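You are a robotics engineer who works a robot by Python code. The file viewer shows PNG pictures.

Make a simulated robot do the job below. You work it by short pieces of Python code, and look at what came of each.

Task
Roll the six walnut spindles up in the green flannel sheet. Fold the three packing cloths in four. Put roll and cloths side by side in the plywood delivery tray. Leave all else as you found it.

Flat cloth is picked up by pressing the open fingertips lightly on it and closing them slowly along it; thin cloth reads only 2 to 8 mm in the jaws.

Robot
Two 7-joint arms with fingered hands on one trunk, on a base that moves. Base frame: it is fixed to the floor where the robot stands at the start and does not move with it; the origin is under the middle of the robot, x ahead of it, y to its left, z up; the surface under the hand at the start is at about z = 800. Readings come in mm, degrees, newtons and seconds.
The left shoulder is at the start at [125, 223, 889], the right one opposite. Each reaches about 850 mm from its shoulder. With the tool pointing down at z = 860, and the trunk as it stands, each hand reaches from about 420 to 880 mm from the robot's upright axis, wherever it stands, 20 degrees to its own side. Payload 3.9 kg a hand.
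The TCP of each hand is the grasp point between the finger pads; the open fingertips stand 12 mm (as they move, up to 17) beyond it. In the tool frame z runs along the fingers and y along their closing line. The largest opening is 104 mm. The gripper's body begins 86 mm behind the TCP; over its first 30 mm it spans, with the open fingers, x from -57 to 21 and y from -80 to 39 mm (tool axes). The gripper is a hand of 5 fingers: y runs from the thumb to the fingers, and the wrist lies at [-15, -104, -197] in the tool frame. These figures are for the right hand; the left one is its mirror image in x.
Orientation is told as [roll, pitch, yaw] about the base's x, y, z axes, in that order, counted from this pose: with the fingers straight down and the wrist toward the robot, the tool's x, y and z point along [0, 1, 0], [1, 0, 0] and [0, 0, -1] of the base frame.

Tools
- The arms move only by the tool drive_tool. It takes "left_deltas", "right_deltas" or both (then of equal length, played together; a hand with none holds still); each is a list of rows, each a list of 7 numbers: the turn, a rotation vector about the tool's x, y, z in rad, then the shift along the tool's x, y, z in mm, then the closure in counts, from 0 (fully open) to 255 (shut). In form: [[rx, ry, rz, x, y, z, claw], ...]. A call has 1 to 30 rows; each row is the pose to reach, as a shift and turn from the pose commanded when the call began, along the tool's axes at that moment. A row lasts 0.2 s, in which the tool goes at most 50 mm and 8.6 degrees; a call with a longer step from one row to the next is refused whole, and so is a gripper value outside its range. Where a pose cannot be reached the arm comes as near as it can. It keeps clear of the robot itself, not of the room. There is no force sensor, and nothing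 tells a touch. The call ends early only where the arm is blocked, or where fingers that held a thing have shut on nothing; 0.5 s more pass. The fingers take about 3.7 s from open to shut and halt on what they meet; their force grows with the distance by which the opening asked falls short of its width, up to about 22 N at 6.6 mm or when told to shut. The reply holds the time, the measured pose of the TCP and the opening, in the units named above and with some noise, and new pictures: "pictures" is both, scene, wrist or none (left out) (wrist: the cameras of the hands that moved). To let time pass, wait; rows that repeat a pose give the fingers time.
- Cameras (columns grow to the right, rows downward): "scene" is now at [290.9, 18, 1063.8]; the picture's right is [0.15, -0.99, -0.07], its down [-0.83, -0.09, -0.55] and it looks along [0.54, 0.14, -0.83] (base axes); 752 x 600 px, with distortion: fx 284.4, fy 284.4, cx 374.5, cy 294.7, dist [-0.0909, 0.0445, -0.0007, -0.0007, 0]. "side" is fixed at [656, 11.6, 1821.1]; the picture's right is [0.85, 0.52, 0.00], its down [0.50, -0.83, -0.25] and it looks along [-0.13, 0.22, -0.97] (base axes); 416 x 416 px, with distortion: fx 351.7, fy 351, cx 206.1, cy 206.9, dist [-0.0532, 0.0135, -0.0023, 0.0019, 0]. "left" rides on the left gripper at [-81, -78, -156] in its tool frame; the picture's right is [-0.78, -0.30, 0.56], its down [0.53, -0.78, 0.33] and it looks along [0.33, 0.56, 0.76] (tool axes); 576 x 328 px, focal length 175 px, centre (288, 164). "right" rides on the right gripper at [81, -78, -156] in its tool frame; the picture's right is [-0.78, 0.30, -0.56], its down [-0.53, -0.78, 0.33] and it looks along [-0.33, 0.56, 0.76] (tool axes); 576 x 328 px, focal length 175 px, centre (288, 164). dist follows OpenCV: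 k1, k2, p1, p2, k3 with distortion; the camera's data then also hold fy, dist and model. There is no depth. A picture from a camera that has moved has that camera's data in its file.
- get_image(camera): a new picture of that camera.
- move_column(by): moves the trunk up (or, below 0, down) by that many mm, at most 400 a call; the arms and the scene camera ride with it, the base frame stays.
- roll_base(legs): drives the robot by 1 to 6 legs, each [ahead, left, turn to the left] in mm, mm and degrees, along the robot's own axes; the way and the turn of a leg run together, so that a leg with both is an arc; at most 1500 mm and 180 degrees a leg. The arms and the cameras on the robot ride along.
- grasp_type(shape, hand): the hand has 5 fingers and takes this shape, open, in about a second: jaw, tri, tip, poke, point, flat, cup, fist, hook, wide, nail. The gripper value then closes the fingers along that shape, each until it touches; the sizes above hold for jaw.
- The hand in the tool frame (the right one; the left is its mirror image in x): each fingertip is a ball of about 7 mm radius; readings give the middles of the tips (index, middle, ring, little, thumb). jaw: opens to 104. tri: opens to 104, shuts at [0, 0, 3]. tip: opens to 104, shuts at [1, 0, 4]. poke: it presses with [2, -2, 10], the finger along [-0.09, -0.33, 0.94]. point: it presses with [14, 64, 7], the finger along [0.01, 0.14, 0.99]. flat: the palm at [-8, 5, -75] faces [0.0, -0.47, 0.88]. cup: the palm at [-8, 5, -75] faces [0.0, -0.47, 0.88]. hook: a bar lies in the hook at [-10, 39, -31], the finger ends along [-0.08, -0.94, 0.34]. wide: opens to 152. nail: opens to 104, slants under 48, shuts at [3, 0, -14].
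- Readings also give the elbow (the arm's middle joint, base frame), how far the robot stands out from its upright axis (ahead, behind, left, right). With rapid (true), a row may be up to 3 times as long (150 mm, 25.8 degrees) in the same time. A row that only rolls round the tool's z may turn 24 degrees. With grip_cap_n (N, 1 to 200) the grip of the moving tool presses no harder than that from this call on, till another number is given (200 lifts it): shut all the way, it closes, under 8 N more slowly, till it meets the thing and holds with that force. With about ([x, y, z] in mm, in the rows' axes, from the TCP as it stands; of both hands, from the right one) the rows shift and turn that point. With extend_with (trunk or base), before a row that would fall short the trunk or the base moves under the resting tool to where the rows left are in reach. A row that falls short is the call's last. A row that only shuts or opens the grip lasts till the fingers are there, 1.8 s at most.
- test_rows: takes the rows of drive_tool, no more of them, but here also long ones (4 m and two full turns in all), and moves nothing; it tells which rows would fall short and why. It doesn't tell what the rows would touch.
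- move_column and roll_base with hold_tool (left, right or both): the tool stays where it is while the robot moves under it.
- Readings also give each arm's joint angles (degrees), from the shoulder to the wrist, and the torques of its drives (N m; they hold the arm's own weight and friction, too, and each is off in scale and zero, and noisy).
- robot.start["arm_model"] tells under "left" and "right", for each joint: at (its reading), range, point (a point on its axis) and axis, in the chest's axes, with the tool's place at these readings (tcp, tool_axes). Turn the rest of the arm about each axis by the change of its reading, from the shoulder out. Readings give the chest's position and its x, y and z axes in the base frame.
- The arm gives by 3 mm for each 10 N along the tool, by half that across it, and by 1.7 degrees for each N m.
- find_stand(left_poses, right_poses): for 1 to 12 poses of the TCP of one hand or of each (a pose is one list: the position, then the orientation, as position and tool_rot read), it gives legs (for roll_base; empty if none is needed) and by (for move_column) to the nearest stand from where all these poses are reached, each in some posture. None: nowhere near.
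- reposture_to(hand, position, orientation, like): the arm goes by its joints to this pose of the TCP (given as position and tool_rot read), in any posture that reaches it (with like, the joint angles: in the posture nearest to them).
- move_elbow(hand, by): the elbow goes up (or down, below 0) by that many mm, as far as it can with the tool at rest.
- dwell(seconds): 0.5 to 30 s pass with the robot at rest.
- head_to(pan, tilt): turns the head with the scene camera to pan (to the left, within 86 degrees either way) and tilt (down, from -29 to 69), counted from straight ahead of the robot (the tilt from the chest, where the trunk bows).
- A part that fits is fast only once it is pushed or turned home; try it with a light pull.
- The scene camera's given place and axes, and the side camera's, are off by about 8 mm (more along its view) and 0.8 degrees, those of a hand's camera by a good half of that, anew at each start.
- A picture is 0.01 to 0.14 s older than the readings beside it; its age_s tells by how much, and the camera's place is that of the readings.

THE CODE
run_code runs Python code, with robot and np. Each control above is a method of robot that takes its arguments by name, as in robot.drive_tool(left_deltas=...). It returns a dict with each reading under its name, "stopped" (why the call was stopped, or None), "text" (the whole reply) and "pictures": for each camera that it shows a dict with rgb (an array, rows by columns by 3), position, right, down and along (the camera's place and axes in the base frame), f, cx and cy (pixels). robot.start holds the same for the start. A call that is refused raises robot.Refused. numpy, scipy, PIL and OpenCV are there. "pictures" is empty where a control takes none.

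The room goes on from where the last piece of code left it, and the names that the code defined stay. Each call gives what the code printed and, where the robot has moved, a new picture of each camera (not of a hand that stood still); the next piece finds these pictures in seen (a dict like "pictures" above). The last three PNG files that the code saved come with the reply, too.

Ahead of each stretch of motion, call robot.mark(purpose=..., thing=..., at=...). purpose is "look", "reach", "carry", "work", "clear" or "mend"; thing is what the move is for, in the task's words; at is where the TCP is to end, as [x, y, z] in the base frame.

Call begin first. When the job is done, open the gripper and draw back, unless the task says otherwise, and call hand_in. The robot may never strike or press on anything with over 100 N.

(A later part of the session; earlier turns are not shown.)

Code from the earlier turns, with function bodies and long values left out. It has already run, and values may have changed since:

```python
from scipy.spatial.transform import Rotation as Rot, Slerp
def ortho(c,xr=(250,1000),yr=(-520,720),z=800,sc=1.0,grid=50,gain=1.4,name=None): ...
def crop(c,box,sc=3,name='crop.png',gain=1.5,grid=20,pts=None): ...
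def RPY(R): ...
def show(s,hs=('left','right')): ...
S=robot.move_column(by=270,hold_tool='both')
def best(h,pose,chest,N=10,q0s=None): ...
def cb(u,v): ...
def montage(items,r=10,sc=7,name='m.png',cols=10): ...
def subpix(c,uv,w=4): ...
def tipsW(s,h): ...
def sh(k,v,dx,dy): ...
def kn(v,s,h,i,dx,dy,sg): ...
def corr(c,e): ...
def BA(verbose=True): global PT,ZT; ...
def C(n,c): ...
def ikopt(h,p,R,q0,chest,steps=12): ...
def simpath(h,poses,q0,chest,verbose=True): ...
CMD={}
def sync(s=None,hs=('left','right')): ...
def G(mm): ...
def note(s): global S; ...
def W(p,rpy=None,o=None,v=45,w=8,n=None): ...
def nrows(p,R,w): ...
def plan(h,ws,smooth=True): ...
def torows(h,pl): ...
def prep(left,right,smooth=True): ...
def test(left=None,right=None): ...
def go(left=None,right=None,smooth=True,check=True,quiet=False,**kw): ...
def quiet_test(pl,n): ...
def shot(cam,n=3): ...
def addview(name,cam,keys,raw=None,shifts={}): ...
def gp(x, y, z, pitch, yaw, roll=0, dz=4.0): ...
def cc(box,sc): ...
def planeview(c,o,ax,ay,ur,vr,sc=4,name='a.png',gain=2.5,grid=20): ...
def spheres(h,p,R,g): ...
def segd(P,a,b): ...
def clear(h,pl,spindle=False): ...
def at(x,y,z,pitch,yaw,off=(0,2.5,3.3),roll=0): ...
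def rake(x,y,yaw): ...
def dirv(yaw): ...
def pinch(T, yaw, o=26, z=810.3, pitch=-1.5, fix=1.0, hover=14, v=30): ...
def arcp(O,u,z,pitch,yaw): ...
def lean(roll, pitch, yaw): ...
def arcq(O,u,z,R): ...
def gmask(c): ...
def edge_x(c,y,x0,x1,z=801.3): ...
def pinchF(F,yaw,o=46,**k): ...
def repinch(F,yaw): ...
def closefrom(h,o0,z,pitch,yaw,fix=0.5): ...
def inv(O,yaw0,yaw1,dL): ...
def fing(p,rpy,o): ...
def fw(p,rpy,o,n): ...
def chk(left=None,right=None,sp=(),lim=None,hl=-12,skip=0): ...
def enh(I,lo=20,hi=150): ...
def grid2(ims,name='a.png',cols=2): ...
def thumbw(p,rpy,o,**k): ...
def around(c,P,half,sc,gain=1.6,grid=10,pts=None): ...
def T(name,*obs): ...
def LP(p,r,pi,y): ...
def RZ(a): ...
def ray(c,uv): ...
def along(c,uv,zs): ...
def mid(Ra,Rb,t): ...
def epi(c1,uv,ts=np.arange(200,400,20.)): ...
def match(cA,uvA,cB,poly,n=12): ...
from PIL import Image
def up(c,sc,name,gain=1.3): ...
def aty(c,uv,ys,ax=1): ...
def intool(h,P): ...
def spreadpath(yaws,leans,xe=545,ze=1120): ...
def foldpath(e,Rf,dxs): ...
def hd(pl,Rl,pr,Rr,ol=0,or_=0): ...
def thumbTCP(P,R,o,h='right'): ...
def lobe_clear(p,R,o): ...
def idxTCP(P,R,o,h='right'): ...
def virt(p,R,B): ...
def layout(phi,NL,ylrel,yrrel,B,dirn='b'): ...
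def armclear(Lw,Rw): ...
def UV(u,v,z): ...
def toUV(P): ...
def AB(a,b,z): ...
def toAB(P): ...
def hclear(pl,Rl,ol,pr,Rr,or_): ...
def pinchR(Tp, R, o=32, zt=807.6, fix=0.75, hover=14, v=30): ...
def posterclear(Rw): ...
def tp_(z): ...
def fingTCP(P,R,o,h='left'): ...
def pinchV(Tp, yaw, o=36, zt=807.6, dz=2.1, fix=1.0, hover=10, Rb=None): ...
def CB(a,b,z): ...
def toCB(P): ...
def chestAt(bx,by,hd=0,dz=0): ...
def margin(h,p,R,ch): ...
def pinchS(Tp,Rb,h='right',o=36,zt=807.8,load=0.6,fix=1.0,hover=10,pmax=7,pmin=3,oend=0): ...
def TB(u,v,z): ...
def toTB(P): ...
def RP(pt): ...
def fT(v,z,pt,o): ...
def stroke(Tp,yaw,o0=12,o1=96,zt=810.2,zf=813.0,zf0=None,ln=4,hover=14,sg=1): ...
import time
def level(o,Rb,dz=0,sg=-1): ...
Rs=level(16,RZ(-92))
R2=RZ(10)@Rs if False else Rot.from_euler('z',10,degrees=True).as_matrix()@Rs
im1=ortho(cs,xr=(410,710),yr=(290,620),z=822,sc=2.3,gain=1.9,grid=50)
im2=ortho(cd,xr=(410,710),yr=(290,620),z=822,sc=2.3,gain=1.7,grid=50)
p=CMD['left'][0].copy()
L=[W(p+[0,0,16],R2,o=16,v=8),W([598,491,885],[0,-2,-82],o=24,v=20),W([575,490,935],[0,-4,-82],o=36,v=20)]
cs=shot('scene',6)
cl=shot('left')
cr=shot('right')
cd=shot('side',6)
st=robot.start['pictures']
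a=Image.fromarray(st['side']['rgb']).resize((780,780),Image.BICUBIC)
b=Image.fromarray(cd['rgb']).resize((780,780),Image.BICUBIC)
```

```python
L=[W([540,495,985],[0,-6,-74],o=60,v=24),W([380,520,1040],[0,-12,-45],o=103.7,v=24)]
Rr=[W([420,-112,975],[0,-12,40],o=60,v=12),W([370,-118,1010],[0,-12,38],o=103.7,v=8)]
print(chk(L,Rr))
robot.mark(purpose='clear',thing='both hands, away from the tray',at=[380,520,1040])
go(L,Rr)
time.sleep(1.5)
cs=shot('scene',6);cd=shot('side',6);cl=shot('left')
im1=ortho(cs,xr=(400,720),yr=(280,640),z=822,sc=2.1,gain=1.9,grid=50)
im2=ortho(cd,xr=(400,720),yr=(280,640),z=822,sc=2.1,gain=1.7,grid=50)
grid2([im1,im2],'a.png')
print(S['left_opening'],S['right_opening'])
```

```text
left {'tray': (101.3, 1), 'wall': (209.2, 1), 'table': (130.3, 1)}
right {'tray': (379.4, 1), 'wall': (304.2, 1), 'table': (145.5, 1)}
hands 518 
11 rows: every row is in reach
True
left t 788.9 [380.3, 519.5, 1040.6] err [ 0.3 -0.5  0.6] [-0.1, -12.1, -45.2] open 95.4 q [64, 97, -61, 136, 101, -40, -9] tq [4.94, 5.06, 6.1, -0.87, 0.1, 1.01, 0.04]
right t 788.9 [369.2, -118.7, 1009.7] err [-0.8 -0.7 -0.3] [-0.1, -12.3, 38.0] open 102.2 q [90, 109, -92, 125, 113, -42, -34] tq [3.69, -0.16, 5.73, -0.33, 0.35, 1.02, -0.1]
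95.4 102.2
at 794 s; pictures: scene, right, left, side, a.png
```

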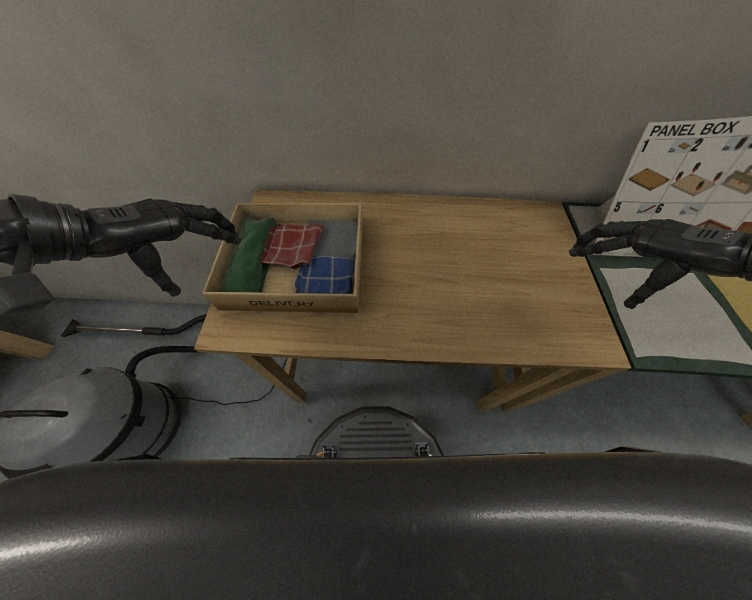

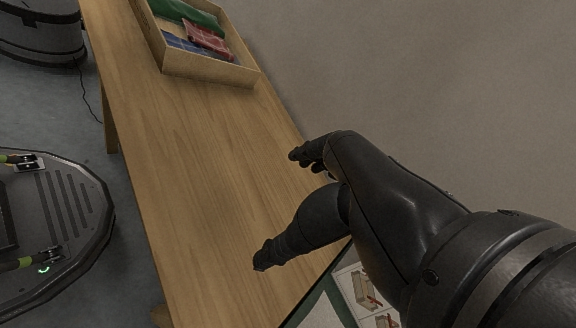

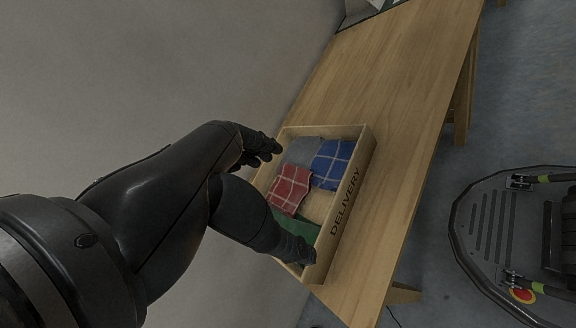

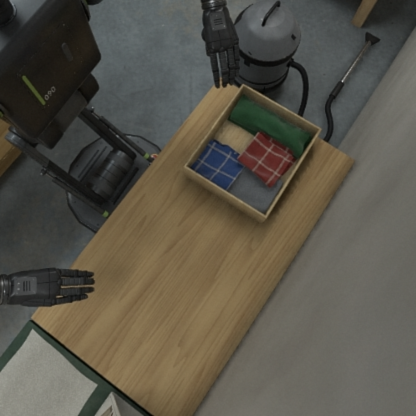

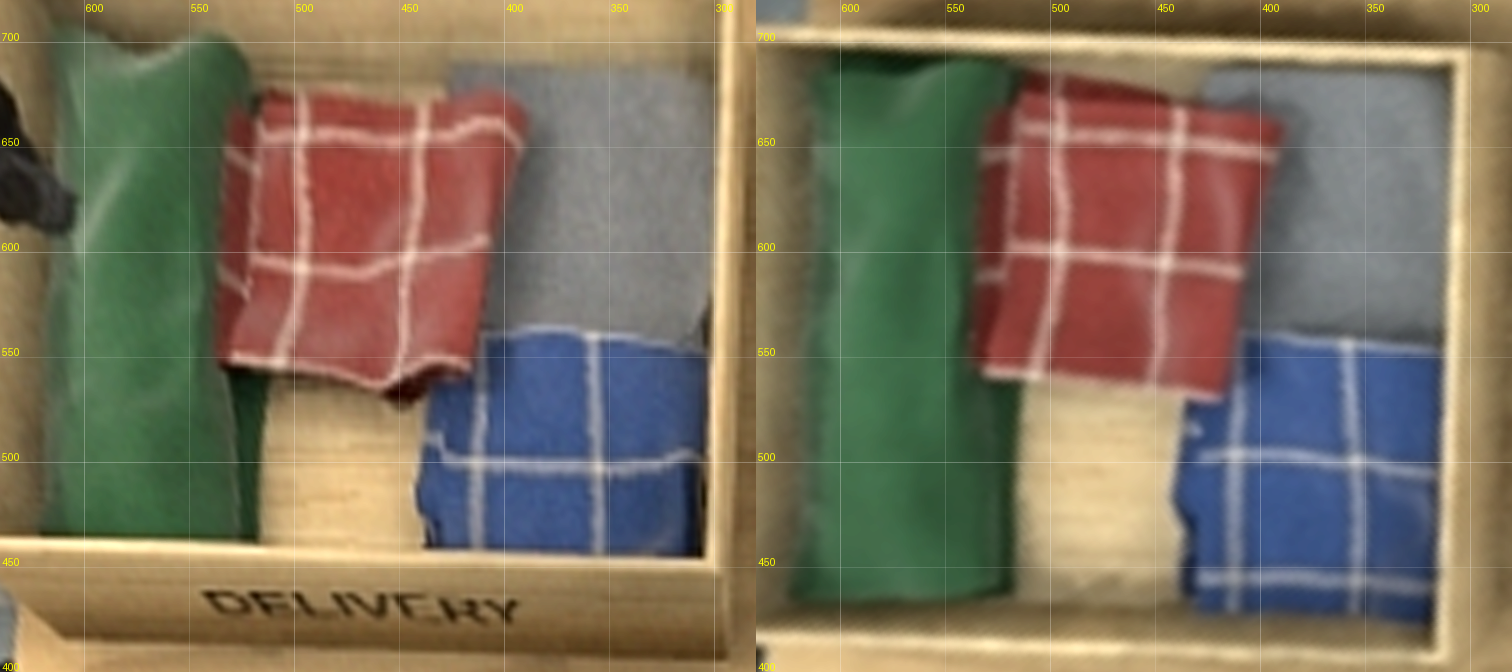

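Request:
hand_in()

```text
Handed in.
```

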